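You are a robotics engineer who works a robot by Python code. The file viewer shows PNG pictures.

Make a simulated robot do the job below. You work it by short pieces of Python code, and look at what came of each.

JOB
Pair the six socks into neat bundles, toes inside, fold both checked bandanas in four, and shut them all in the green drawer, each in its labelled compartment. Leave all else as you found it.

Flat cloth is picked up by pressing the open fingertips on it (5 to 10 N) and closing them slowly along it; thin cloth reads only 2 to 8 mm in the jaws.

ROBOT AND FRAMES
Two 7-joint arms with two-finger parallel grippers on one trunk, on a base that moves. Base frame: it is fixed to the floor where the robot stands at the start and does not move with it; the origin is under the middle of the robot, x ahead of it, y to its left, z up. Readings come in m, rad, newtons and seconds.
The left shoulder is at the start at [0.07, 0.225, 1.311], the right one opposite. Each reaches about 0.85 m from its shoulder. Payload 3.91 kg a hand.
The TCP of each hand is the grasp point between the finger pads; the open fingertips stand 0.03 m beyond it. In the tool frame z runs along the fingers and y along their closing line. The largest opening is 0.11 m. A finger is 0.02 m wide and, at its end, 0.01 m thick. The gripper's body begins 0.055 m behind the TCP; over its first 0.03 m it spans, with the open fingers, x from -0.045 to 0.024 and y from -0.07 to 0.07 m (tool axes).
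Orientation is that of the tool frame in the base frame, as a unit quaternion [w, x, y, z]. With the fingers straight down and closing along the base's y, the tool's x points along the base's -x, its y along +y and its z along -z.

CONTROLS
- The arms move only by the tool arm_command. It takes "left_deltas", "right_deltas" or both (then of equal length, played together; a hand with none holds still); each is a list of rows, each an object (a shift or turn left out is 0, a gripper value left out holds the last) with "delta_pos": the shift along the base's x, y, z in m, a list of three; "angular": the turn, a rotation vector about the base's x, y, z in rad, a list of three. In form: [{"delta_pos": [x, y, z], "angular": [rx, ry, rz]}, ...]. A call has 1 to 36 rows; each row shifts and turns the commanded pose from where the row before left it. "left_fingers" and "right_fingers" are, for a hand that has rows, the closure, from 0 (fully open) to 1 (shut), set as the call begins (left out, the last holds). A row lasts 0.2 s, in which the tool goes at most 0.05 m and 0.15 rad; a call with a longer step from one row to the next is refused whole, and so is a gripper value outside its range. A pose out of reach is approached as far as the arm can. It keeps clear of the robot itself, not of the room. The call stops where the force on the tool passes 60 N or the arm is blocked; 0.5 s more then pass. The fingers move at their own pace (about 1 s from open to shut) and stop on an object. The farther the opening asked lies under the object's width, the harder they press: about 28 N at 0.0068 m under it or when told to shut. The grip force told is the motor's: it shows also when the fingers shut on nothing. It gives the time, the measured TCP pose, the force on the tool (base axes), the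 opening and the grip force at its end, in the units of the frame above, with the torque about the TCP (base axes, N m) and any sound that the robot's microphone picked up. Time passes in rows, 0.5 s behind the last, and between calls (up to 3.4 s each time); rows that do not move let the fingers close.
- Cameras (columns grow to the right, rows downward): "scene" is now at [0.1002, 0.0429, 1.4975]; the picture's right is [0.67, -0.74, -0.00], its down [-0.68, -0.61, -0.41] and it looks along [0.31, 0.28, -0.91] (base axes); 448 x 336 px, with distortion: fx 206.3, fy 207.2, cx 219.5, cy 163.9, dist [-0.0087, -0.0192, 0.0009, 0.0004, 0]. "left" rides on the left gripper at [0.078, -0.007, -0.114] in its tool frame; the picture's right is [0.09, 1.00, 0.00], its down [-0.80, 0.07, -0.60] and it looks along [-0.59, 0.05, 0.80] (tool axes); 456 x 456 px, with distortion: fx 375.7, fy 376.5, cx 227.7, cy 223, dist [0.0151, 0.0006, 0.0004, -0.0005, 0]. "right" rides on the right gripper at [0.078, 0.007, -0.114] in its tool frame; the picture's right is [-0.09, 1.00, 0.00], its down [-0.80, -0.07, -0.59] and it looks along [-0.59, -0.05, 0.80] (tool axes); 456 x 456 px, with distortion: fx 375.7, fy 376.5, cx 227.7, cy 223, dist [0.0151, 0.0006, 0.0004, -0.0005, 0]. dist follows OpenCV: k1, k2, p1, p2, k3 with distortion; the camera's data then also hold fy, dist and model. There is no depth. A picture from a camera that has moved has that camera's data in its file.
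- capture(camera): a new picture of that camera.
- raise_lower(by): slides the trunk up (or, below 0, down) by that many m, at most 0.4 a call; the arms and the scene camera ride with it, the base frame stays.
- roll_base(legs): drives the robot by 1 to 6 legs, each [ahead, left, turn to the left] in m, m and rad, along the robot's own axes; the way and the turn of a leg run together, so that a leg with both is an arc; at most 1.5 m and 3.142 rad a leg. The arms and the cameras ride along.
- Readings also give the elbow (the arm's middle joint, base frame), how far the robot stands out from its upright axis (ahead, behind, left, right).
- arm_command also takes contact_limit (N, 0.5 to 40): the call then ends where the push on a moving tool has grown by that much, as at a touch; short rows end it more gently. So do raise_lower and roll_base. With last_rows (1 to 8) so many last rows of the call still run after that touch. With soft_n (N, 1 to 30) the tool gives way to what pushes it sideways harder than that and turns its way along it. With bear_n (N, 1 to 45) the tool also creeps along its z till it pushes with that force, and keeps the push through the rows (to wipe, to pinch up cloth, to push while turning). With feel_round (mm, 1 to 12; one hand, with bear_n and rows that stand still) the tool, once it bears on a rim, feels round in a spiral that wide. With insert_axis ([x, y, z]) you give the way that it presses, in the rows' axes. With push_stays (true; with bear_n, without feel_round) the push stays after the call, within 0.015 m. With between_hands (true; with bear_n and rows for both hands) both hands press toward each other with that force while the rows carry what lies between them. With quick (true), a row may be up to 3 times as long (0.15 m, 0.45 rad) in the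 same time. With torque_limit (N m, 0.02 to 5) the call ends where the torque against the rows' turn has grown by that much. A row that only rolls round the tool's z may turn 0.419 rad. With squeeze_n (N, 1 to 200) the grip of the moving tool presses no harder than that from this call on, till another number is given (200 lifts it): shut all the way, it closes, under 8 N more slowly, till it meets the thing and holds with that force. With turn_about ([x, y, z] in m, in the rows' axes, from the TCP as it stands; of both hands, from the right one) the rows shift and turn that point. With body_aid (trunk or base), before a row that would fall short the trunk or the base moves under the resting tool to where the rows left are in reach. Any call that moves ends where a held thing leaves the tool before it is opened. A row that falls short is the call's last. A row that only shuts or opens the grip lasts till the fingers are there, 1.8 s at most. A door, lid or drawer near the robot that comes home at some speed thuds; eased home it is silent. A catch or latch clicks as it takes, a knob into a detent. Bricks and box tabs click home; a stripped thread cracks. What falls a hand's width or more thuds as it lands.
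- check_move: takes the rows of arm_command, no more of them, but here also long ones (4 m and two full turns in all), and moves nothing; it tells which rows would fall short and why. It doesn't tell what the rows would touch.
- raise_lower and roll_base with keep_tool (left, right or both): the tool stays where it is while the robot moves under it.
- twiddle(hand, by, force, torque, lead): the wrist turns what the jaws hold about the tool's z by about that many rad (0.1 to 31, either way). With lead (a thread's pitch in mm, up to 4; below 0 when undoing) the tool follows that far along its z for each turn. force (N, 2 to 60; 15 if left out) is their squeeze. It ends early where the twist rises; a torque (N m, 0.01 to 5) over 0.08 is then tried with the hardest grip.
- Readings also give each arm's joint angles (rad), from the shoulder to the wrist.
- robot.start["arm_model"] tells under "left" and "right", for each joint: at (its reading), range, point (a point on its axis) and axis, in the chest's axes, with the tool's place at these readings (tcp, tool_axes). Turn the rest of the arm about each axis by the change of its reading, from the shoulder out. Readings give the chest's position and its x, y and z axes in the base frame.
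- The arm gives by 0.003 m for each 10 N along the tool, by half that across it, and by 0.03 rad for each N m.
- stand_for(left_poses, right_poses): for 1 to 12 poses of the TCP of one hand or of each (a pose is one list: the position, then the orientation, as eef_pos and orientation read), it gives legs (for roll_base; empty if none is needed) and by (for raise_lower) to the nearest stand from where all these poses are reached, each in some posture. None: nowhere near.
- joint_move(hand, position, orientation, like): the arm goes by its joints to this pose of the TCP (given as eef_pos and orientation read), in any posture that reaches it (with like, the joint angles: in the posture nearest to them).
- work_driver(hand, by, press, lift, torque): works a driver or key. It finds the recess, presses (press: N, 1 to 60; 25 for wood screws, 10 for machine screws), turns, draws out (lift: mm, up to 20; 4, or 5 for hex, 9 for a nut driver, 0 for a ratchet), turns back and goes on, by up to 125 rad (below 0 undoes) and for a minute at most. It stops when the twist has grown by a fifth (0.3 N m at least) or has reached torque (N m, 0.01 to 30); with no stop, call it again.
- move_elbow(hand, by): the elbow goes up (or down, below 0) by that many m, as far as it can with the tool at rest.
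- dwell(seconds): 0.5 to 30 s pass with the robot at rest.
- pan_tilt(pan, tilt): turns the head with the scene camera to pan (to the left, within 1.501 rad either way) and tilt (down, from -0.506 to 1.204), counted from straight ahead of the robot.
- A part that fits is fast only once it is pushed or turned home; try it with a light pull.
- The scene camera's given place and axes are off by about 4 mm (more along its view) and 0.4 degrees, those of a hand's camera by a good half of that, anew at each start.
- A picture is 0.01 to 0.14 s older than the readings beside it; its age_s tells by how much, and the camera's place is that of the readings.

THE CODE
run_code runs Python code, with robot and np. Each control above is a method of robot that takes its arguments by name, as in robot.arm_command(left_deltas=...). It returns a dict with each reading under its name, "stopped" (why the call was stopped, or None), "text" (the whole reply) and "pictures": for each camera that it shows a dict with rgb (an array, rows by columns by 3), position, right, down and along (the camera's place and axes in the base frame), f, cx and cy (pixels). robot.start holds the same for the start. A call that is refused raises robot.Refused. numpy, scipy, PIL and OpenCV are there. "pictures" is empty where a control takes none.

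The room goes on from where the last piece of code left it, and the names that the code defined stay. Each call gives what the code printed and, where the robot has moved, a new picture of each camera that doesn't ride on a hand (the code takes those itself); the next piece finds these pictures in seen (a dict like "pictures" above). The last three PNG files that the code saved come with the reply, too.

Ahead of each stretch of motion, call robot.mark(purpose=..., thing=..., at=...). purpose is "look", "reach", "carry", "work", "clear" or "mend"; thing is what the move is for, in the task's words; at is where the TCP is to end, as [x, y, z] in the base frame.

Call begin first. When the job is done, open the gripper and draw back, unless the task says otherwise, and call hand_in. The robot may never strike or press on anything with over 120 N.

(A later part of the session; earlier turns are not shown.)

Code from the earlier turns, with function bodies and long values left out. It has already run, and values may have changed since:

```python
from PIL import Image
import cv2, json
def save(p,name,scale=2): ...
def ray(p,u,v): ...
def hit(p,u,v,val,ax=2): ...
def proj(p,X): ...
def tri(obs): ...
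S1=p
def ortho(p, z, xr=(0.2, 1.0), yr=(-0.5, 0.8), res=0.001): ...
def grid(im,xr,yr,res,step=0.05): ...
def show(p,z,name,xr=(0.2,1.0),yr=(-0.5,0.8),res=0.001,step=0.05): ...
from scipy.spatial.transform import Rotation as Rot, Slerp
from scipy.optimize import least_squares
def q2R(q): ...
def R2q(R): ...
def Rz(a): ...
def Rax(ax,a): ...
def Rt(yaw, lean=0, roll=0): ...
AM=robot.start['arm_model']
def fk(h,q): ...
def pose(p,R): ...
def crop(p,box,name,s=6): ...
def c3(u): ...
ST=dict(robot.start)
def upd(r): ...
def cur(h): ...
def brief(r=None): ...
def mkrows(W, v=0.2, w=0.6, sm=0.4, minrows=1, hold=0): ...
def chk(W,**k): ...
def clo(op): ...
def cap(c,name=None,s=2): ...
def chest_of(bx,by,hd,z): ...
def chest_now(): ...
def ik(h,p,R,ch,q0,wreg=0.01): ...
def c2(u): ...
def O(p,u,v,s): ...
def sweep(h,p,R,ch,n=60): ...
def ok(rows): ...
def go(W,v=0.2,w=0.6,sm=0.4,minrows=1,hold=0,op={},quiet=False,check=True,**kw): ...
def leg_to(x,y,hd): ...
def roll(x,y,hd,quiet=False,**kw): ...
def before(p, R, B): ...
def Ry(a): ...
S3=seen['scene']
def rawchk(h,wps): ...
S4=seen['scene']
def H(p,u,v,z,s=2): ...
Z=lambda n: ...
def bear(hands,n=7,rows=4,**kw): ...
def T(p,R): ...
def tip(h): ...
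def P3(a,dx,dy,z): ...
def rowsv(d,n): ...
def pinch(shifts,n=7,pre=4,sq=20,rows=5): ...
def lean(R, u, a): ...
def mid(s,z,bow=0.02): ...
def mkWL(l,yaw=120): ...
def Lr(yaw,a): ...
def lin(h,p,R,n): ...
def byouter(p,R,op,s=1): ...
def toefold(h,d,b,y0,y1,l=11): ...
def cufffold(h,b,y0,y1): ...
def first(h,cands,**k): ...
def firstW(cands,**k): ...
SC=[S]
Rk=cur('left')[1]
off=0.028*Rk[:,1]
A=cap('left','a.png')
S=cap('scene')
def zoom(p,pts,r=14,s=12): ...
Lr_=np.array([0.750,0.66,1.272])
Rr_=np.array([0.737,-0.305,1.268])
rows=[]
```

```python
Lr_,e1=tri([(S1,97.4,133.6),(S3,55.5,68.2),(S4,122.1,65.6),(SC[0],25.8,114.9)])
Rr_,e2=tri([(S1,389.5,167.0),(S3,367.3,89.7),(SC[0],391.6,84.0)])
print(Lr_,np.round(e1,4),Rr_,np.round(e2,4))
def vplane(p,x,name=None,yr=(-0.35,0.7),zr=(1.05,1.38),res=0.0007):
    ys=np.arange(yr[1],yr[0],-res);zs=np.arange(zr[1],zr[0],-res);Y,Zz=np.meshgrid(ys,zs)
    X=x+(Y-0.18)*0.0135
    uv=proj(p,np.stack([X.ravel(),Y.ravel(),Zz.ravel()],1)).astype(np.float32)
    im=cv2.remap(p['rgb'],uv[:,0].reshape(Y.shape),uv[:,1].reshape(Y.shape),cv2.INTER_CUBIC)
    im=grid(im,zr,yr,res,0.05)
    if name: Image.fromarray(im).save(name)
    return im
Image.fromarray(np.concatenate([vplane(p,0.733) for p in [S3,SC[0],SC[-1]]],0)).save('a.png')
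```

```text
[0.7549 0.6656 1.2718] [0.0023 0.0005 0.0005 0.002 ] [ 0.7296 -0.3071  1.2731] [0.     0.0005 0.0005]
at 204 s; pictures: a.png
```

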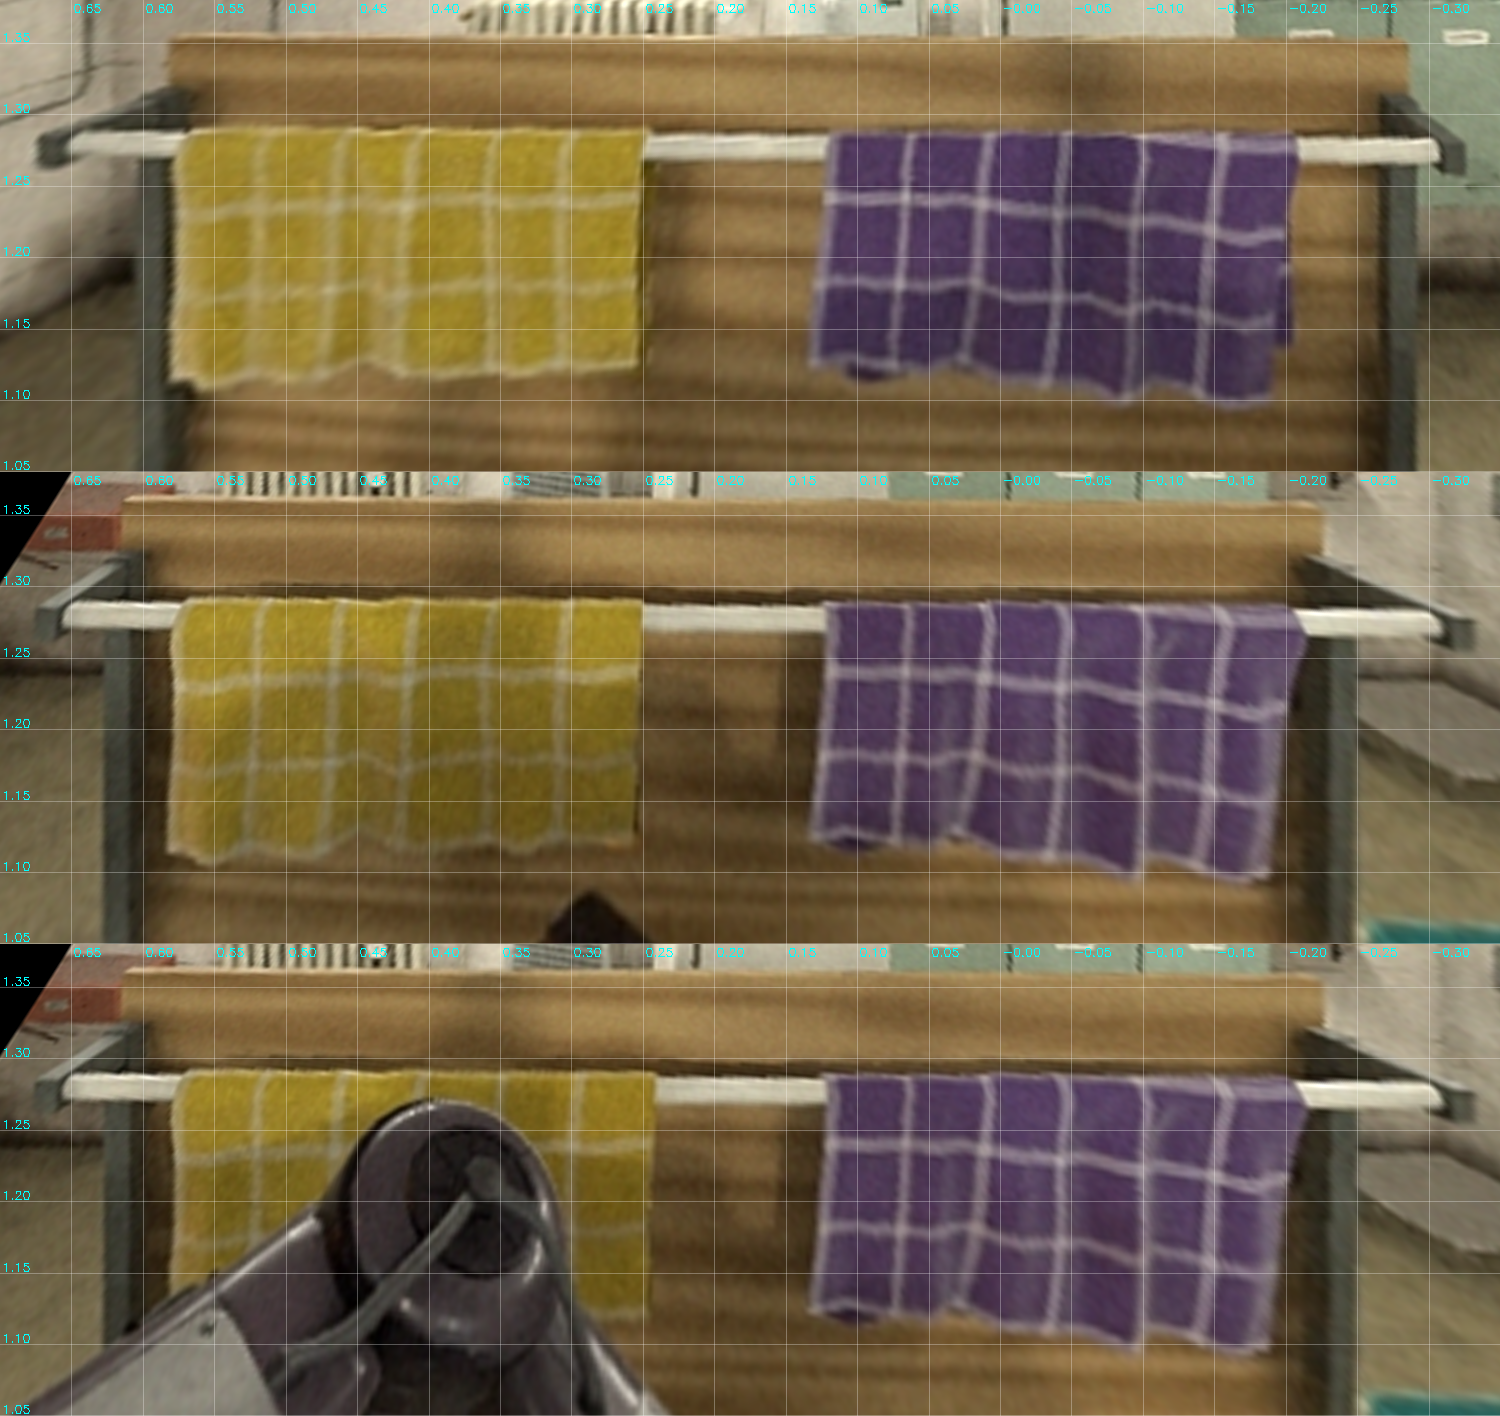

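```python
def railx(y): return 0.743+(y-0.18)*0.0145
def Rrail(h,phi,side,yaw=90):
    s=1 if h=='left' else -1
    return Ry(phi)@Rax([1,0,0],-s*side)@Rt(yaw)
for zc in [1.44,1.37]:
  ch=chest_of(0.18,0.39,0,zc)
  for phi,side in [(0,0),(0,35),(10,20),(15,0)]:
    for h,y,yaw in [('left',0.555,90),('left',0.555,-90),('right',0.268,90)]:
        R=Rrail(h,phi,side,yaw);p,_=T([railx(y),y,1.266],R)
        lo,hi=np.array(AM[h]['range']).T;rng=np.random.default_rng(0);best=None
        for i in range(14):
            q0=np.array([1.0,0.8,-1.0,1.5,0,-1.3,0])+rng.normal(size=7)*np.array([.4,.4,.6,.3,.6,.4,1.3])
            q,e,a,pts=ik(h,p,R,ch,q0,0.002);m=np.minimum(q-lo,hi-q).min()
            if e<0.001 and a<0.3 and(best is None or m>best[0]): best=(m,q,pts[3])
        print(zc,phi,side,h,yaw,R[:,2].round(2),None if best is None else (round(best[0],2),best[1].round(2),best[2].round(2)))
```

```text
1.44 0 0 left 90 [ 0.  0. -1.] (np.float64(0.0), array([ 2.07,  0.41, -2.02,  1.31, -1.47,  0.5 , -2.32]), array([0.51, 0.72, 1.57]))
1.44 0 0 left -90 [ 0.  0. -1.] (np.float64(0.0), array([ 2.07,  0.41, -2.02,  1.31, -1.47,  0.5 ,  0.82]), array([0.51, 0.72, 1.57]))
1.44 0 0 right 90 [ 0.  0. -1.] (np.float64(0.0), array([ 2.05,  0.32, -1.99,  1.29, -1.47,  0.51,  0.9 ]), array([0.51, 0.09, 1.57]))
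1.44 0 35 left 90 [ 0.   -0.57 -0.82] (np.float64(0.12), array([ 1.72,  0.81, -1.57,  1.36, -1.35,  0.59, -2.48]), array([0.47, 0.82, 1.48]))
1.44 0 35 left -90 [ 0.   -0.57 -0.82] (np.float64(0.0), array([ 2.31,  0.67, -2.57,  1.54, -0.42,  0.94,  1.21]), array([0.44, 0.79, 1.59]))
1.44 0 35 right 90 [ 0.    0.57 -0.82] (np.float64(0.09), array([ 1.63,  0.75, -1.41,  1.39, -1.38,  0.48,  0.74]), array([ 0.49, -0.03,  1.46]))
1.44 10 20 left 90 [ 0.16 -0.34 -0.93] (np.float64(0.0), array([ 2.43,  0.59, -2.57,  1.7 , -0.58,  0.65, -1.96]), array([0.43, 0.77, 1.62]))
1.44 10 20 left -90 [ 0.16 -0.34 -0.93] (np.float64(0.0), array([ 1.66,  0.8 , -1.38,  1.54, -1.47,  0.2 ,  0.75]), array([0.47, 0.82, 1.47]))
1.44 10 20 right 90 [ 0.16  0.34 -0.93] (np.float64(0.01), array([ 1.66,  0.72, -1.37,  1.56, -1.45,  0.17,  0.85]), array([ 0.49, -0.02,  1.47]))
1.44 15 0 left 90 [ 0.26  0.   -0.97] (np.float64(0.0), array([ 1.94,  0.63, -1.74,  1.62, -1.47,  0.09, -2.15]), array([0.49, 0.78, 1.53]))
1.44 15 0 left -90 [ 0.26  0.   -0.97] (np.float64(0.0), array([ 1.94,  0.63, -1.74,  1.62, -1.47,  0.09,  0.99]), array([0.49, 0.78, 1.53]))
1.44 15 0 right 90 [ 0.26  0.   -0.97] (np.float64(0.0), array([ 1.94,  0.52, -1.73,  1.6 , -1.47,  0.09,  1.08]), array([0.51, 0.03, 1.54]))
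1.37 0 0 left 90 [ 0.  0. -1.] (np.float64(0.0), array([ 2.27,  0.3 , -2.2 ,  1.24, -1.47,  0.74, -2.38]), array([0.48, 0.69, 1.55]))
1.37 0 0 left -90 [ 0.  0. -1.] (np.float64(0.0), array([ 2.27,  0.3 , -2.2 ,  1.24, -1.47,  0.74,  0.76]), array([0.48, 0.69, 1.55]))
1.37 0 0 right 90 [ 0.  0. -1.] (np.float64(0.0), array([ 2.25,  0.22, -2.15,  1.22, -1.47,  0.75,  0.84]), array([0.49, 0.12, 1.55]))
1.37 0 35 left 90 [ 0.   -0.57 -0.82] (np.float64(0.0), array([ 2.44,  0.64, -2.57,  1.51, -0.46,  1.06, -1.89]), array([0.43, 0.79, 1.55]))
1.37 0 35 left -90 [ 0.   -0.57 -0.82] (np.float64(0.0), array([ 1.88,  0.76, -1.59,  1.28, -1.47,  0.68,  0.65]), array([0.47, 0.81, 1.44]))
1.37 0 35 right 90 [ 0.    0.57 -0.82] (np.float64(0.0), array([ 2.44,  0.58, -2.57,  1.56, -0.33,  1.01,  1.42]), array([0.43, 0.01, 1.56]))
1.37 10 20 left 90 [ 0.16 -0.34 -0.93] (np.float64(0.0), array([ 2.56,  0.56, -2.57,  1.66, -0.63,  0.8 , -1.95]), array([0.41, 0.76, 1.58]))
1.37 10 20 left -90 [ 0.16 -0.34 -0.93] (np.float64(0.0), array([ 1.95,  0.76, -1.59,  1.49, -1.47,  0.4 ,  0.78]), array([0.47, 0.81, 1.46]))
1.37 10 20 right 90 [ 0.16  0.34 -0.93] (np.float64(0.0), array([ 1.91,  0.69, -1.53,  1.5 , -1.47,  0.36,  0.88]), array([ 0.48, -0.01,  1.45]))
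1.37 15 0 left 90 [ 0.26  0.   -0.97] (np.float64(0.0), array([ 2.18,  0.57, -1.87,  1.57, -1.47,  0.3 , -2.17]), array([0.47, 0.76, 1.52]))
1.37 15 0 left -90 [ 0.26  0.   -0.97] (np.float64(0.0), array([ 2.18,  0.57, -1.87,  1.57, -1.47,  0.3 ,  0.97]), array([0.47, 0.76, 1.52]))
1.37 15 0 right 90 [ 0.26  0.   -0.97] (np.float64(0.0), array([ 2.17,  0.47, -1.84,  1.54, -1.47,  0.3 ,  1.05]), array([0.49, 0.05, 1.52]))
at 204 s; pictures: none, as the robot has not moved
```

```python
def bestik(h,p,R,ch,n=24,low=False):
    lo,hi=np.array(AM[h]['range']).T;rng=np.random.default_rng(1);res=[]
    for i in range(n):
        sw=rng.uniform(0,1)
        q0=np.array([0.7+0.8*sw,0.2+0.9*sw,-1.2*sw,1.5,0,-1.7,0])+rng.normal(size=7)*np.array([.15,.15,.2,.2,.4,.1,1.0])
        q,e,a,pts=ik(h,p,R,ch,q0,0.002);m=np.minimum(q-lo,hi-q).min()
        if e<0.001 and a<0.3 and (not low or q[5]<-1.2): res.append((m,q,pts[3]))
    return max(res,key=lambda r:r[0]) if res else None
for bx in [0.18,0.12]:
  ch=chest_of(bx,0.39,0,1.44)
  for phi,side in [(0,42),(10,42),(10,30),(20,35),(20,0),(30,0)]:
    for h,y,yaw in [('left',0.555,-90),('right',0.268,90)]:
        R=Rrail(h,phi,side,yaw);p,_=T([railx(y),y,1.266],R)
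        b=bestik(h,p,R,ch,16,True)
        print(bx,phi,side,h,None if b is None else (round(b[0],2),b[1].round(2),b[2].round(2)))
```

```text
0.18 0 42 left None
0.18 0 42 right None
0.18 10 42 left None
0.18 10 42 right None
0.18 10 30 left None
0.18 10 30 right None
0.18 20 35 left None
0.18 20 35 right None
0.18 20 0 left None
0.18 20 0 right None
0.18 30 0 left (np.float64(0.03), array([ 0.47, -0.03, -0.13,  2.01, -0.1 , -1.97, -1.35]), array([0.41, 0.6 , 1.18]))
0.18 30 0 right (np.float64(0.03), array([ 0.5 , -0.02, -0.27,  2.  , -0.07, -1.98, -1.24]), array([0.41, 0.18, 1.19]))
0.12 0 42 left None
0.12 0 42 right None
0.12 10 42 left None
0.12 10 42 right None
0.12 10 30 left None
0.12 10 30 right None
0.12 20 35 left None
0.12 20 35 right None
0.12 20 0 left None
0.12 20 0 right None
0.12 30 0 left (np.float64(0.13), array([ 0.62,  0.01, -0.19,  1.78,  0.11, -1.87, -1.49]), array([0.38, 0.62, 1.21]))
0.12 30 0 right (np.float64(0.13), array([ 0.64,  0.  , -0.31,  1.76,  0.13, -1.88, -1.39]), array([0.39, 0.17, 1.21]))
at 204 s; pictures: none, as the robot has not moved
```

```python
robot.mark(purpose='reach',thing='yellow bandana on the rail',at=[0.74,0.555,1.34])
r=roll(0.04,0.41,0.8,quiet=True)
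r=upd(robot.raise_lower(by=0.125));brief(r)
S=cap('scene','a.png',3);SC.append(S)
ch=chest_now()
for h,y in [('left',0.555),('right',0.268)]:
    for p,R in [T([0.60,y,1.31],Rrail(h,45,0)),T([railx(y)-0.006,y,1.315],Rrail(h,12,0)),T([railx(y),y,1.264],Rrail(h,8,0))]:
        s=ik(h,p,R,ch,np.array([0.9,0.1,-0.2,1.3,0,-1.7,1.6 if h=='left' else -1.4]));print(h,s[0].round(2),round(s[1],4),round(s[2],1),s[3][3].round(3))
```

```text
left [0.4583 0.4443 1.0388] z [ 0.35  0.35 -0.87] y [0.63 0.6  0.49] F [ 2.1 -0.2 -3. ] open 0.04 gf 0.0 q [ 1.63 -0.16 -2.19  1.63 -1.38 -0.27  2.58] elb [0.4, 0.58, 1.441]
right [0.599  0.2413 1.0515] z [ 0.35  0.13 -0.93] y [0.28 0.93 0.24] F [-0.1 -0.9  0.4] open 0.0296 gf 0.1 q [ 0.25 -0.06  0.17  1.62 -1.02 -1.48  1.21] elb [0.206, 0.204, 1.151]
base [0.0385, 0.4101, 0.017] chest [0.0446, 0.4095, 1.4357] out [0.58, 0.26, 0.29, 0.31] t 208.3
left [ 0.47  0.13 -0.33  2.17  0.11 -1.83  1.81] 0.0 0.0 [0.258 0.669 1.179]
left [ 1.19 -0.12 -0.1   0.97  0.07 -1.96  1.65] 0.0 0.0 [0.391 0.601 1.345]
left [ 1.18 -0.12 -0.09  0.85  0.06 -1.89  1.65] 0.0 0.0 [0.389 0.6   1.34 ]
right [ 0.46  0.14 -0.31  2.19  0.06 -1.84 -1.28] 0.0 0.0 [0.264 0.15  1.177]
right [ 1.16 -0.1  -0.09  1.05  0.03 -2.   -1.45] 0.0 0.0 [0.395 0.219 1.333]
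right [ 1.13 -0.1  -0.08  0.94  0.02 -1.93 -1.45] 0.0 0.0 [0.392 0.22  1.326]
at 208 s; pictures: scene, a.png
```

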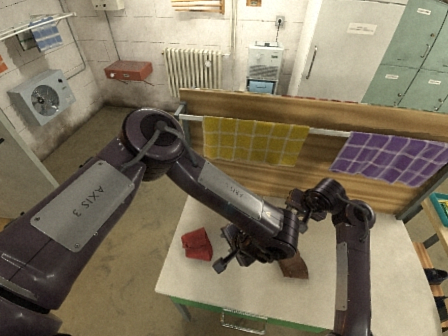

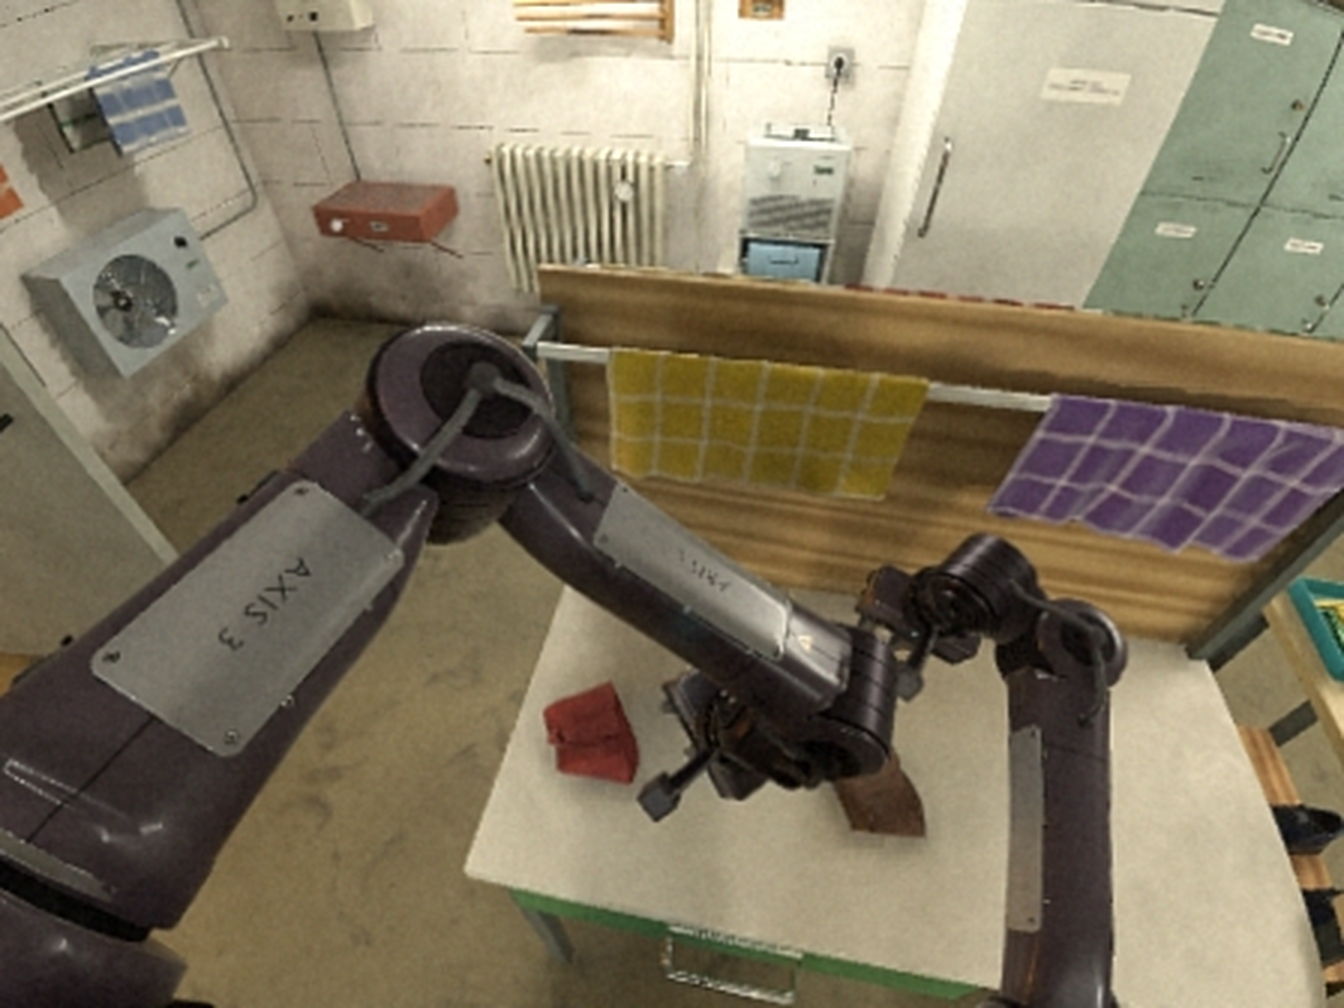

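```python
p,R=T([0.62,0.555,1.32],Rrail('left',45,0))
s=ik('left',p,R,chest_now(),np.array([0.5,0.15,-0.3,2.1,0.1,-1.8,1.8]));print(s[:3])
r=upd(robot.joint_move(hand='left',position=p.tolist(),orientation=R2q(R),like=s[0].tolist()));brief(r)
hv=lambda h,y:T([railx(y)-0.010,y,1.312],Rrail(h,22,0))
W={'right':[T([0.60,0.25,1.13],Ry(35)@Rt(35)),T([0.62,0.266,1.31],Rrail('right',45,0)),hv('right',0.266)],'left':[(None,None),(None,None),hv('left',0.555)]}
chk(W)
```

```text
(array([ 0.5323,  0.0977, -0.3141,  2.0937,  0.1026, -1.819 ,  1.7898]), np.float64(8.397249560906604e-07), np.float64(0.00043743190013577246))
left [0.5995 0.5556 1.3406] z [ 0.71  0.   -0.71] y [-0.71 -0.   -0.71] F [ 2.6 -0.5 -2.5] open 0.04 gf 0.0 q [ 2.25  0.67 -2.    2.02 -1.15 -0.28 -1.84] elb [0.2979, 0.813, 1.585]
right [0.5986 0.2429 1.0527] z [ 0.35  0.13 -0.93] y [0.28 0.93 0.24] F [-1.1  0.   0.2] open 0.0296 gf 0.0 q [ 0.25 -0.06  0.17  1.62 -1.02 -1.48  1.21] elb [0.206, 0.205, 1.151]
base [0.0385, 0.4102, 0.017] chest [0.0442, 0.4117, 1.4359] out [0.61, 0.26, 0.47, 0.31] t 213.7
22 rows: every row is in reach
at 214 s; pictures: scene
```

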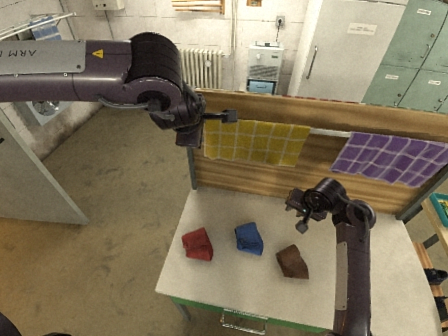

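```python
def track(h,poses,ch,q=None,verbose=True):
    q=np.array(ST[h+'_joint angles']) if q is None else q
    for p,R in poses:
        q,e,a,pts=ik(h,p,R,ch,q,0.01)
        if verbose: print('  ',np.round(p,2),q.round(2),round(e,3),round(a,1),pts[3].round(2))
    return q
def swivel(h,dz=-0.03,n=14):
    q=np.array(ST[h+'_joint angles']);c,C=chest_now();p,R,pts=fk(h,q);z=pts[3][2]
    for k in range(n):
        z+=dz;q0=q.copy()
        def f(q):
            a,b,pts=fk(h,q);return np.concatenate([(a-p)*5,Rot.from_matrix(b@R.T).as_rotvec(),[pts[3][2]-z],0.002*(q-q0)])
        q=least_squares(f,q).x;print(round(z+c[2],2),q.round(2))
swivel('left')
```

```text
1.56 [ 2.11  0.71 -1.83  2.01 -1.26 -0.34 -1.89]
1.53 [ 1.96  0.73 -1.65  2.   -1.36 -0.41 -1.92]
1.5 [ 1.81  0.74 -1.47  1.98 -1.46 -0.47 -1.96]
1.47 [ 1.67  0.72 -1.3   1.96 -1.57 -0.54 -1.98]
1.44 [ 1.53  0.68 -1.13  1.94 -1.67 -0.62 -2.  ]
1.41 [ 1.4   0.62 -0.96  1.92 -1.79 -0.7  -2.01]
1.38 [ 1.28  0.54 -0.8   1.9  -1.93 -0.79 -2.01]
1.35 [ 1.18  0.42 -0.64  1.86 -2.11 -0.9  -1.97]
1.32 [ 1.09  0.22 -0.45  1.8  -2.44 -1.05 -1.83]
1.29 [ 0.96 -0.22 -0.24  1.76 -3.52 -1.13 -0.95]
1.26 [ 0.88 -0.4  -0.15  1.82 -3.92 -1.02 -0.68]
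1.23 [ 0.87 -0.4  -0.16  1.83 -3.94 -1.02 -0.66]
1.2 [ 0.86 -0.4  -0.17  1.84 -3.95 -1.03 -0.65]
1.17 [ 0.85 -0.4  -0.18  1.84 -3.97 -1.03 -0.63]
at 214 s; pictures: none, as the robot has not moved
```

```python
S=seen['scene'];SC.append(S);show(S,0.81,'a.png',(0.3,0.85),(-0.1,0.72),0.0007,0.05)
ch=chest_now()
def seq(a,b,n=4):
    sl=Slerp([0,1],Rot.from_matrix([a[1],b[1]]));return [(a[0]+(b[0]-a[0])*k/n,sl(k/n).as_matrix()) for k in range(1,n+1)]
for side in [0,15]:
    g=T([railx(0.555),0.555,1.264],Rrail('left',10,side));print('grip',side);q=track('left',[hv('left',0.555),g],ch)
up=T([0.72,0.555,1.33],Rrail('left',32,0));q=track('left',[up],ch,q)
By=(0.14,0.28,-45)
for zc in [1.436,1.33]:
    cy=chest_of(*By,zc);print(zc)
    Rf=Ry(22)@Rt(0)
    q2=track('left',[T([0.665,0.10,0.99+zc-1.33],Ry(30)@Rt(0)),T([0.665,0.10,0.98],Rf),T([0.665,0.0,0.89],Rf),T([0.665,-0.085,0.812],Rf)],cy,q)
    print('  right')
    track('right',[T([0.365,0.10,0.99+zc-1.33],Ry(15)@Rt(0)),T([0.365,0.10,0.98],Ry(10)@Rt(0)),T([0.365,0.0,0.89],Rt(0)),T([0.365,-0.085,0.812],Rt(0))],cy,np.array([0.1,0.3,-0.8,2.0,0.3,-1.8,-0.3]))
```

```text
grip 0
   [0.73 0.56 1.34] [ 2.1   0.21 -2.14  1.01 -1.17  0.4  -2.31] 0.0 0.0 [0.37 0.69 1.58]
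   [0.74 0.56 1.29] [ 1.95 -0.09 -2.57  0.55 -1.09  0.95 -2.37] 0.0 0.0 [0.39 0.6  1.53]
grip 15
   [0.73 0.56 1.34] [ 2.1   0.21 -2.14  1.01 -1.17  0.4  -2.31] 0.0 0.0 [0.37 0.69 1.58]
   [0.74 0.56 1.29] [ 1.94  0.12 -2.32  0.66 -1.02  0.9  -2.42] 0.0 0.0 [0.39 0.66 1.53]
   [0.7  0.56 1.36] [ 2.26  0.35 -2.22  1.4  -0.98  0.23 -2.08] 0.0 0.0 [0.33 0.73 1.61]
1.436
   [0.65 0.1  1.12] [ 2.11  0.32 -2.57  1.98 -1.   -0.2  -2.44] 0.0 0.0 [0.59 0.27 1.57]
   [0.65 0.1  1.01] [ 1.79  0.37 -2.57  1.73 -0.83 -0.26 -2.62] 0.0 0.0 [0.62 0.26 1.48]
   [0.65 0.   0.92] [ 1.45  0.05 -2.54  1.11 -0.79 -0.08 -2.68] 0.0 0.0 [0.56 0.18 1.38]
   [ 0.65 -0.08  0.84] [ 0.96 -0.26 -2.57  0.15 -0.72  0.15 -2.97] 0.019 4.7 [0.45 0.16 1.26]
  right
   [0.36 0.1  1.12] [ 0.04  0.27 -1.06  2.32  0.33 -1.87 -0.  ] 0.0 0.0 [0.01 0.01 1.14]
   [0.36 0.1  1.01] [-0.1   0.25 -0.99  2.04  0.32 -1.61 -0.09] 0.0 0.0 [-0.02  0.04  1.14]
   [0.36 0.   0.92] [-0.11  0.08 -0.61  1.69  0.18 -1.55 -0.35] 0.0 0.0 [0.01 0.07 1.14]
   [ 0.36 -0.08  0.84] [-0.   -0.01 -0.35  1.33  0.03 -1.33 -0.46] 0.0 0.0 [0.05 0.06 1.14]
1.33
   [0.65 0.1  1.02] [ 2.11  0.32 -2.57  1.98 -1.   -0.2  -2.44] 0.0 0.0 [0.59 0.27 1.47]
   [0.65 0.1  1.01] [ 2.11  0.42 -2.57  1.93 -0.92 -0.1  -2.58] 0.0 0.0 [0.6  0.29 1.46]
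   [0.65 0.   0.92] [ 1.76  0.11 -2.53  1.43 -0.86 -0.02 -2.59] 0.0 0.0 [0.58 0.19 1.37]
   [ 0.65 -0.08  0.84] [ 1.37 -0.18 -2.57  0.69 -0.87  0.17 -2.76] 0.0 0.0 [0.51 0.14 1.26]
  right
   [0.36 0.1  1.02] [ 0.04  0.27 -1.06  2.32  0.33 -1.87 -0.  ] 0.0 0.0 [0.01 0.01 1.04]
   [0.36 0.1  1.01] [ 0.06  0.22 -1.04  2.25  0.33 -1.94 -0.02] 0.0 0.0 [0.02 0.01 1.03]
   [0.36 0.   0.92] [-0.03  0.13 -0.7   1.95  0.3  -1.86 -0.37] 0.0 0.0 [0.02 0.04 1.03]
   [ 0.36 -0.08  0.84] [-0.04  0.03 -0.4   1.68  0.21 -1.63 -0.59] 0.0 0.0 [0.04 0.06 1.03]
at 214 s; pictures: a.png
```

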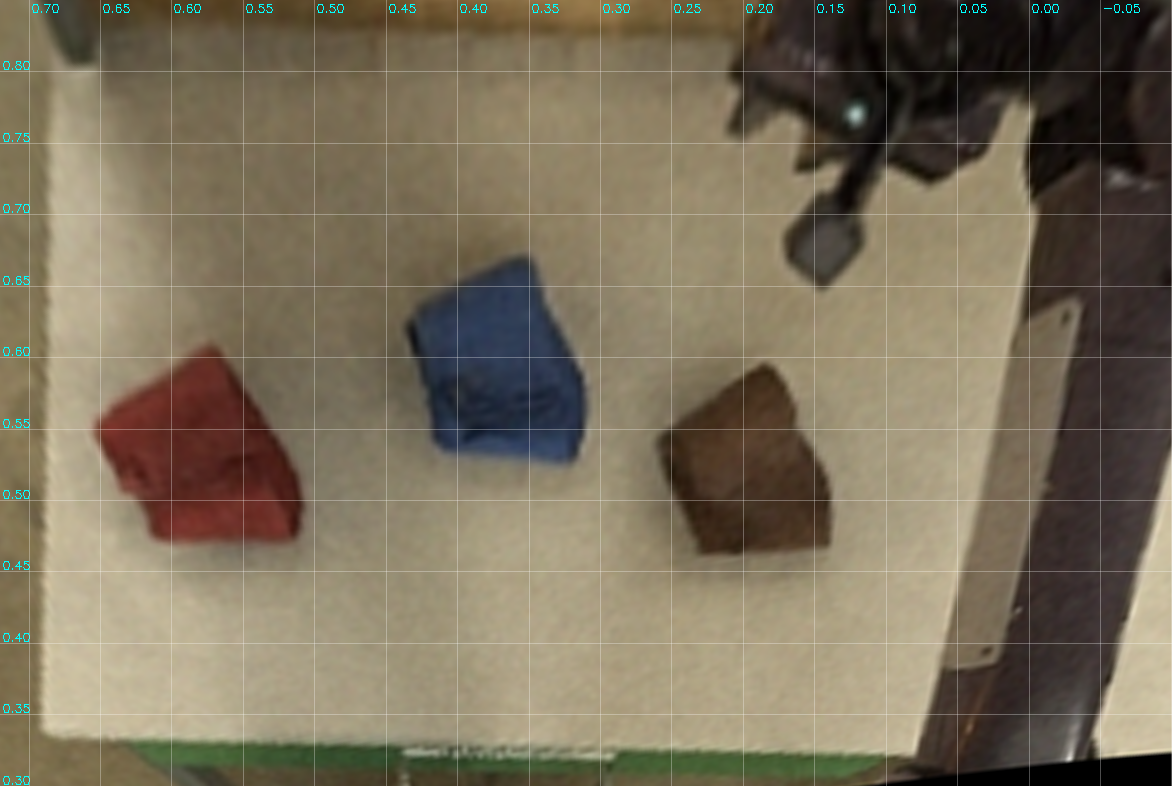

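```python
def swivelq(h,q,ch,dz=-0.04,n=12):
    c,C=ch;p,R,pts=fk(h,q);z=pts[3][2]
    for k in range(n):
        z+=dz;q0=q.copy()
        def f(q):
            a,b,pts=fk(h,q);return np.concatenate([(a-p)*5,Rot.from_matrix(b@R.T).as_rotvec(),[pts[3][2]-z],0.002*(q-q0)])
        q=least_squares(f,q).x;print('   ',round(z+c[2],2),q.round(2))
for tp,phi in [([0.68,0.555,1.34],65),([0.68,0.555,1.35],75)]:
    q=track('left',[T(tp,Rrail('left',phi,0))],ch);swivelq('left',q,ch,n=10)
```

```text
[0.65 0.56 1.35] [ 2.2   0.67 -2.12  1.99 -0.85 -0.69 -1.98] 0.0 0.0 [0.31 0.81 1.57]
    1.53 [ 2.02  0.75 -1.91  1.99 -0.93 -0.75 -2.08]
    1.49 [ 1.83  0.8  -1.68  1.98 -1.   -0.82 -2.19]
    1.45 [ 1.63  0.81 -1.45  1.97 -1.06 -0.89 -2.29]
    1.41 [ 1.43  0.8  -1.22  1.96 -1.11 -0.96 -2.4 ]
    1.37 [ 1.24  0.75 -0.99  1.96 -1.15 -1.03 -2.52]
    1.33 [ 1.07  0.68 -0.79  1.96 -1.16 -1.11 -2.66]
    1.29 [ 0.91  0.59 -0.6   1.96 -1.14 -1.2  -2.85]
    1.25 [ 0.76  0.48 -0.44  1.98 -1.01 -1.28 -3.13]
    1.21 [ 0.6   0.36 -0.35  2.02 -0.57 -1.35 -3.67]
    1.17 [ 0.51  0.07 -0.47  2.    0.84 -1.31 -5.12]
   [0.65 0.56 1.36] [ 2.24  0.65 -2.25  2.06 -0.67 -0.9  -2.01] 0.0 0.0 [0.31 0.81 1.58]
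    1.54 [ 2.08  0.76 -2.07  2.06 -0.69 -0.95 -2.17]
    1.5 [ 1.9   0.84 -1.87  2.06 -0.69 -0.99 -2.32]
    1.46 [ 1.69  0.88 -1.65  2.06 -0.67 -1.04 -2.49]
    1.42 [ 1.47  0.9  -1.42  2.06 -0.63 -1.08 -2.67]
    1.38 [ 1.25  0.89 -1.2   2.07 -0.56 -1.11 -2.87]
    1.34 [ 1.04  0.85 -1.    2.07 -0.45 -1.15 -3.1 ]
    1.3 [ 0.85  0.78 -0.83  2.08 -0.29 -1.17 -3.38]
    1.26 [ 0.69  0.68 -0.7   2.08 -0.07 -1.18 -3.72]
    1.22 [ 0.56  0.53 -0.61  2.08  0.2  -1.18 -4.13]
    1.18 [ 0.44  0.27 -0.5   2.07  0.5  -1.13 -4.65]
at 214 s; pictures: none, as the robot has not moved
```

```python
p,R=T([0.63,0.555,1.33],Rrail('left',48,0,-90))
s=ik('left',p,R,ch,np.array([0.55,0.2,-0.4,2.05,0.1,-1.8,-1.3]));print(s[:3])
q0=np.array(ST['left_joint angles'])
for k in np.linspace(0,1,9):
    a,b,pts=fk('left',q0+(s[0]-q0)*k);print(round(k,2),(ch[1]@(a+0.03*b[:,2])+ch[0]).round(3),(ch[1]@b[:,2]).round(2),(ch[1]@pts[3]+ch[0]).round(2))
```

```text
(array([ 0.5508,  0.116 , -0.3338,  2.0821,  0.1231, -1.7697, -1.3491]), np.float64(1.9465403052366745e-06), np.float64(0.001574676192582612))
0.0 [0.617 0.554 1.321] [ 0.71  0.01 -0.71] [0.3  0.81 1.59]
0.12 [0.615 0.435 1.331] [ 0.77 -0.26 -0.59] [0.34 0.79 1.55]
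0.25 [0.595 0.338 1.366] [ 0.78 -0.48 -0.41] [0.36 0.78 1.5 ]
0.38 [0.577 0.284 1.421] [ 0.79 -0.58 -0.22] [0.38 0.76 1.45]
0.5 [0.576 0.278 1.476] [ 0.84 -0.55 -0.06] [0.39 0.74 1.4 ]
0.62 [0.597 0.319 1.507] [ 0.91 -0.4  -0.02] [0.38 0.72 1.34]
0.75 [0.627 0.392 1.493] [ 0.97 -0.22 -0.13] [0.36 0.7  1.28]
0.88 [0.645 0.477 1.43 ] [ 0.92 -0.06 -0.38] [0.32 0.68 1.23]
1.0 [0.63  0.555 1.33 ] [ 0.74  0.   -0.67] [0.28 0.67 1.19]
at 214 s; pictures: none, as the robot has not moved
```

```python
robot.mark(purpose='reach',thing='yellow bandana on the rail',at=[0.64,0.555,1.36])
W={'right':[T([0.60,0.245,1.08],Ry(30)@Rt(20)),T([0.61,0.255,1.19],Ry(38)@Rt(55)),T([0.64,0.266,1.31],Rrail('right',45,0))],
   'left':[T([0.635,0.555,1.33],Ry(54)@Rt(150)),T([0.655,0.555,1.338],Ry(63)@Rt(210)),T([0.67,0.555,1.345],Ry(72)@Rt(270))]}
r=go(W,w=0.68,op={'left':0.046,'right':0.046},quiet=True)
r=upd(robot.move_elbow(hand='left',by=-0.37));brief(r)
```

```text
> left hand out of reach, approached as far as the arm can: row 1
left [0.64   0.5528 1.3553] z [ 0.95  0.   -0.31] y [ 0.31 -0.    0.95] F [ 1.9  0.3 -0.2] open 0.046 gf 0.0 q [ 0.54  0.49 -0.57  2.12  0.15 -1.27 -0.99] elb [0.255, 0.772, 1.213]
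right [0.6189 0.2661 1.3315] z [ 0.71  0.   -0.71] y [-0.71 -0.   -0.71] F [-2.5 -0.7  0. ] open 0.0455 gf 0.0 q [ 0.5  -0.04 -0.11  2.06 -0.38 -1.79 -1.09] elb [0.274, 0.205, 1.183]
base [0.0385, 0.4102, 0.017] chest [0.0442, 0.4112, 1.4356] out [0.64, 0.26, 0.43, 0.28] t 224.1
at 224 s; pictures: scene
```

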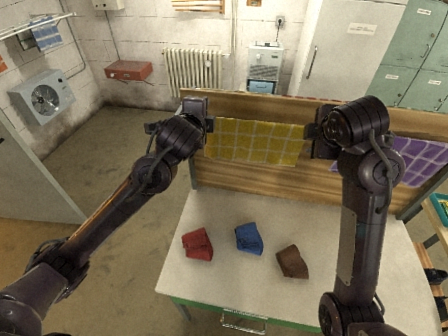

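```python
A0=cap('left');B0=cap('right')
hvL=T([railx(0.555)-0.010,0.555,1.312],Rrail('left',24,0,-90));hvR=T([railx(0.266)-0.010,0.266,1.312],Rrail('right',24,0))
robot.mark(purpose='reach',thing='top corners of the yellow bandana',at=[0.727,0.555,1.34])
r=go({'left':[hvL],'right':[hvR]},v=0.15)
A=cap('left','a.png');B=cap('right','b.png')
im=np.concatenate([A0['rgb'],B0['rgb']],1);Image.fromarray(im).resize((1368,684)).save('c.png')
```

```text
> left joints allow a turn about the tool's z of: [2.443, -0.873]
  > right joints allow a turn about the tool's z of: [0.698, -2.269]
left [0.7271 0.5559 1.3384] z [ 0.41  0.   -0.91] y [ 0.91 -0.    0.41] F [ 2.3  0.5 -0.4] open 0.046 gf 0.0 q [ 0.99 -0.11 -0.1   1.31 -0.12 -1.88 -1.33] elb [0.365, 0.606, 1.289]
right [0.7217 0.2657 1.3389] z [ 0.41  0.   -0.91] y [-0.91 -0.   -0.41] F [-3.   0.5 -1.5] open 0.0455 gf 0.0 q [ 0.96 -0.12  0.    1.37 -0.32 -1.93 -1.2 ] elb [0.368, 0.227, 1.2831]
base [0.0385, 0.4102, 0.017] chest [0.0463, 0.411, 1.4355] out [0.73, 0.26, 0.29, 0.29] t 226.9
at 227 s; pictures: scene, a.png, b.png, c.png
```

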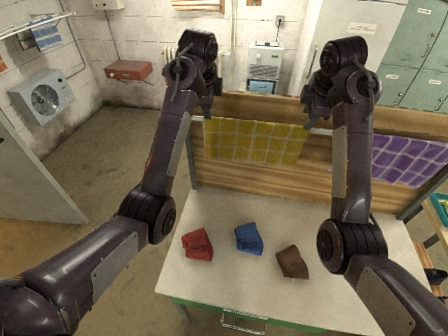

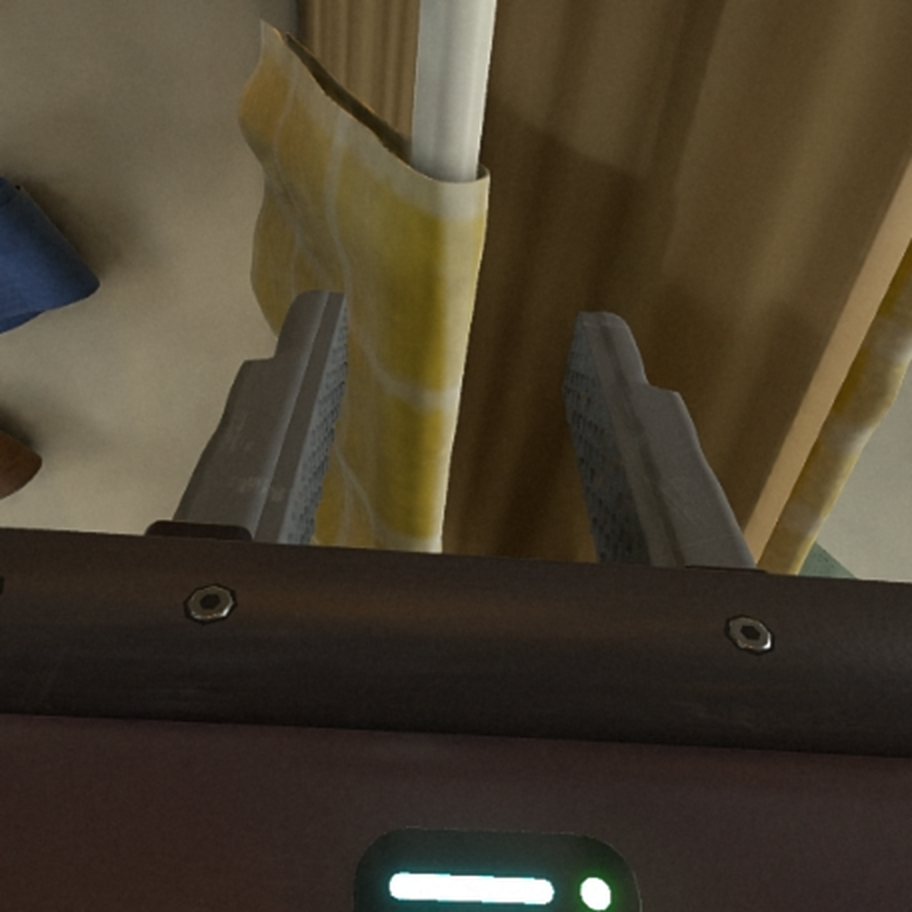

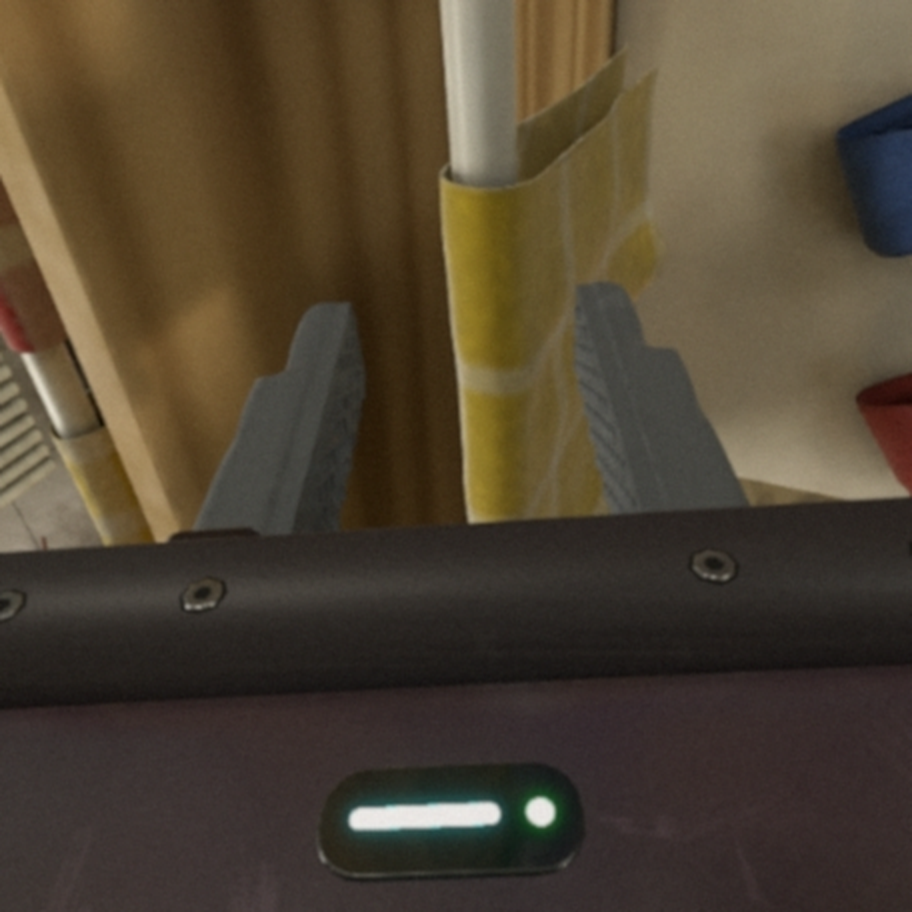

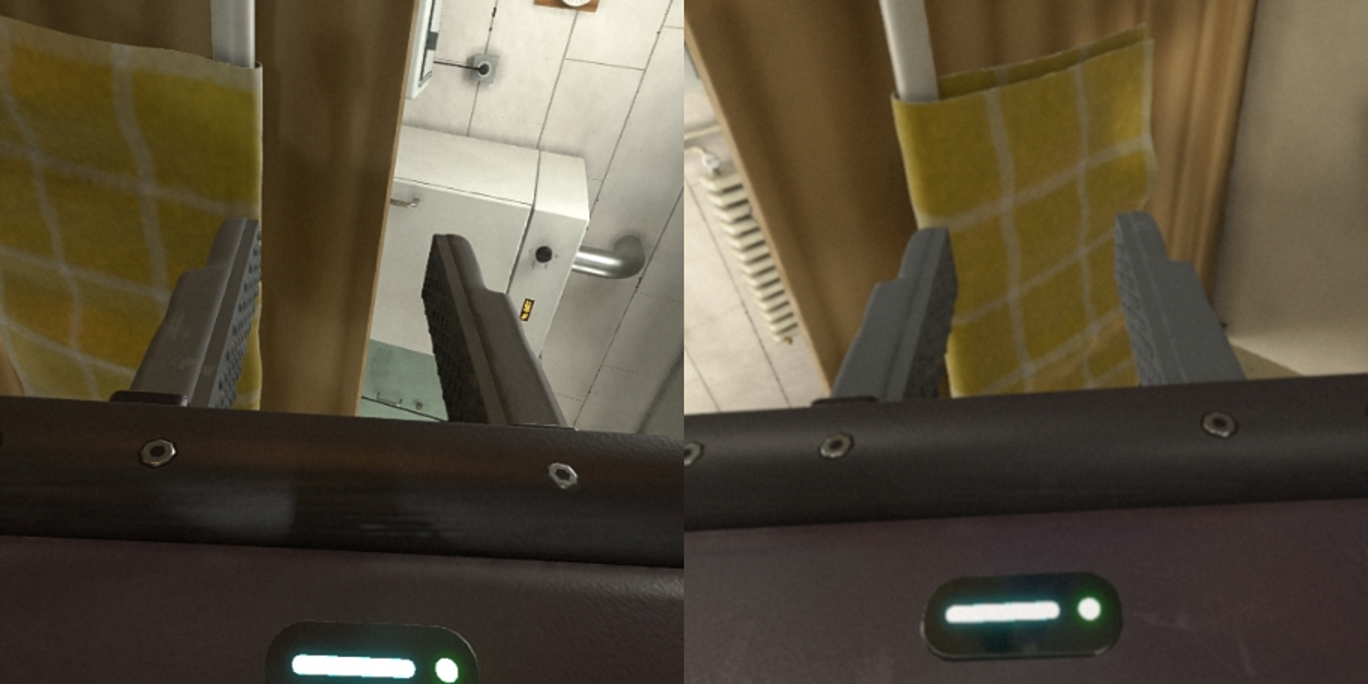

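```python
def plane(p,a,b,s,off=0):
    o,d1=ray(p,(a[0]-off+0.5)/s-0.5,(a[1]+0.5)/s-0.5);_,d2=ray(p,(b[0]-off+0.5)/s-0.5,(b[1]+0.5)/s-0.5)
    n=np.cross(d1,d2);n/=np.linalg.norm(n);return n,n@o
def axis_at(pl,y):
    A_=np.array([[n[0],n[2]] for n,d in pl]);b=np.array([d-n[1]*y for n,d in pl]);return np.linalg.lstsq(A_,b,rcond=None)[0]
pL=[plane(A,(457,20),(445,160),2),plane(A0,(232.5,10),(233.5,50),1.5)]
pR=[plane(B,(477,20),(484.5,170),2),plane(B0,(904,10),(915,85),1.5,684)]
for y in [0.60,0.555]: print('L',y,axis_at(pL,y))
for y in [0.22,0.266]: print('R',y,axis_at(pR,y))
print('edge L',tri([O(A,489,176,2),O(A0,262,67,1.5)]),'edge R',tri([O(B,441,178,2),O(B0,891-684,97,1.5)]))
print('R front corner',tri([O(B,656,69,2),O(B0,1153-684,39,1.5)]),'back',tri([O(B,628,47,2),O(B0,1145-684,24,1.5)]))
print('edges at rail top',H(A,455,181,1.282),H(B,485,187,1.282))
for p,a,b,zz in[(A,(417,50),(493,50),0),(B,(441,20),(513,20),0)]:
    print('dia',np.linalg.norm(H(p,*a,1.272)-H(p,*b,1.272))*np.cos(np.radians(24)))
print('L front corner',[H(A,262,20,z) for z in (1.11,1.12)],'back',H(A,288,33,1.11))
```

```text
L 0.6 [0.7529 1.2692]
L 0.555 [0.7523 1.2694]
R 0.22 [0.7438 1.2668]
R 0.266 [0.7429 1.27  ]
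edge L (array([0.7606, 0.5789, 1.2778]), [0.0008540541201500587, 0.0008540541201499951]) edge R (array([0.7519, 0.244 , 1.2753]), [0.0002468186831054535, 0.0002468186831055779])
R front corner (array([0.7346, 0.2507, 1.1136]), [0.0008875155697182532, 0.0008875155697182552]) back (array([0.7489, 0.2454, 1.1013]), [0.00044203320343789635, 0.00044203320343794443])
edges at rail top [0.7497 0.5805 1.282 ] [0.7376 0.243  1.282 ]
dia 0.016761159003439514
dia 0.015217358810525019
L front corner [array([0.7453, 0.5869, 1.11  ]), array([0.7431, 0.5883, 1.12  ])] back [0.7551 0.5828 1.11  ]
at 227 s; pictures: none, as the robot has not moved
```

```python
cL=np.array([0.7515,0.559,1.2693]);cR=np.array([0.7458,0.2645,1.269])
def railgrip(cL,cR,phL,phR):
    RL=Rz(-0.8)@Rrail('left',phL,0,-90);RR=Rz(-0.8)@Rrail('right',phR,0,90)
    return {'left':[T(cL-0.02*RL[:,2],Ry(5)@RL),T(cL+0.007*RL[:,2],RL)],'right':[T(cR-0.02*RR[:,2],Ry(5)@RR),T(cR+0.007*RR[:,2],RR)]}
for ph in [10,13,16,20]:
    W=railgrip(cL,cR,ph,ph)
    if ok(mkrows(W,v=0.06)[0]): break
print(ph)
r=go(W,v=0.06,hold=2)
A=cap('left','a.png');B=cap('right','b.png')
```

```text
10
  > left joints allow a turn about the tool's z of: [2.618, -0.873]
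  > right joints allow a turn about the tool's z of: [0.698, -2.793]
left [0.748  0.5595 1.2921] z [ 0.17 -0.   -0.98] y [ 0.98 -0.01  0.17] F [ 0.6 -0.2 -0.2] open 0.046 gf 0.1 q [ 1.14 -0.13 -0.04  0.93 -0.12 -1.89 -1.36] elb [0.384, 0.603, 1.329]
right [0.7421 0.2647 1.2914] z [ 0.18  0.   -0.98] y [-0.98  0.02 -0.18] F [-0.1 -0.6  1.5] open 0.0455 gf 0.1 q [ 1.09 -0.11  0.03  1.02 -0.28 -1.94 -1.21] elb [0.385, 0.225, 1.316]
base [0.0385, 0.4102, 0.017] chest [0.047, 0.4111, 1.4355] out [0.76, 0.26, 0.29, 0.29] t 229.4
at 229 s; pictures: scene, a.png, b.png
```

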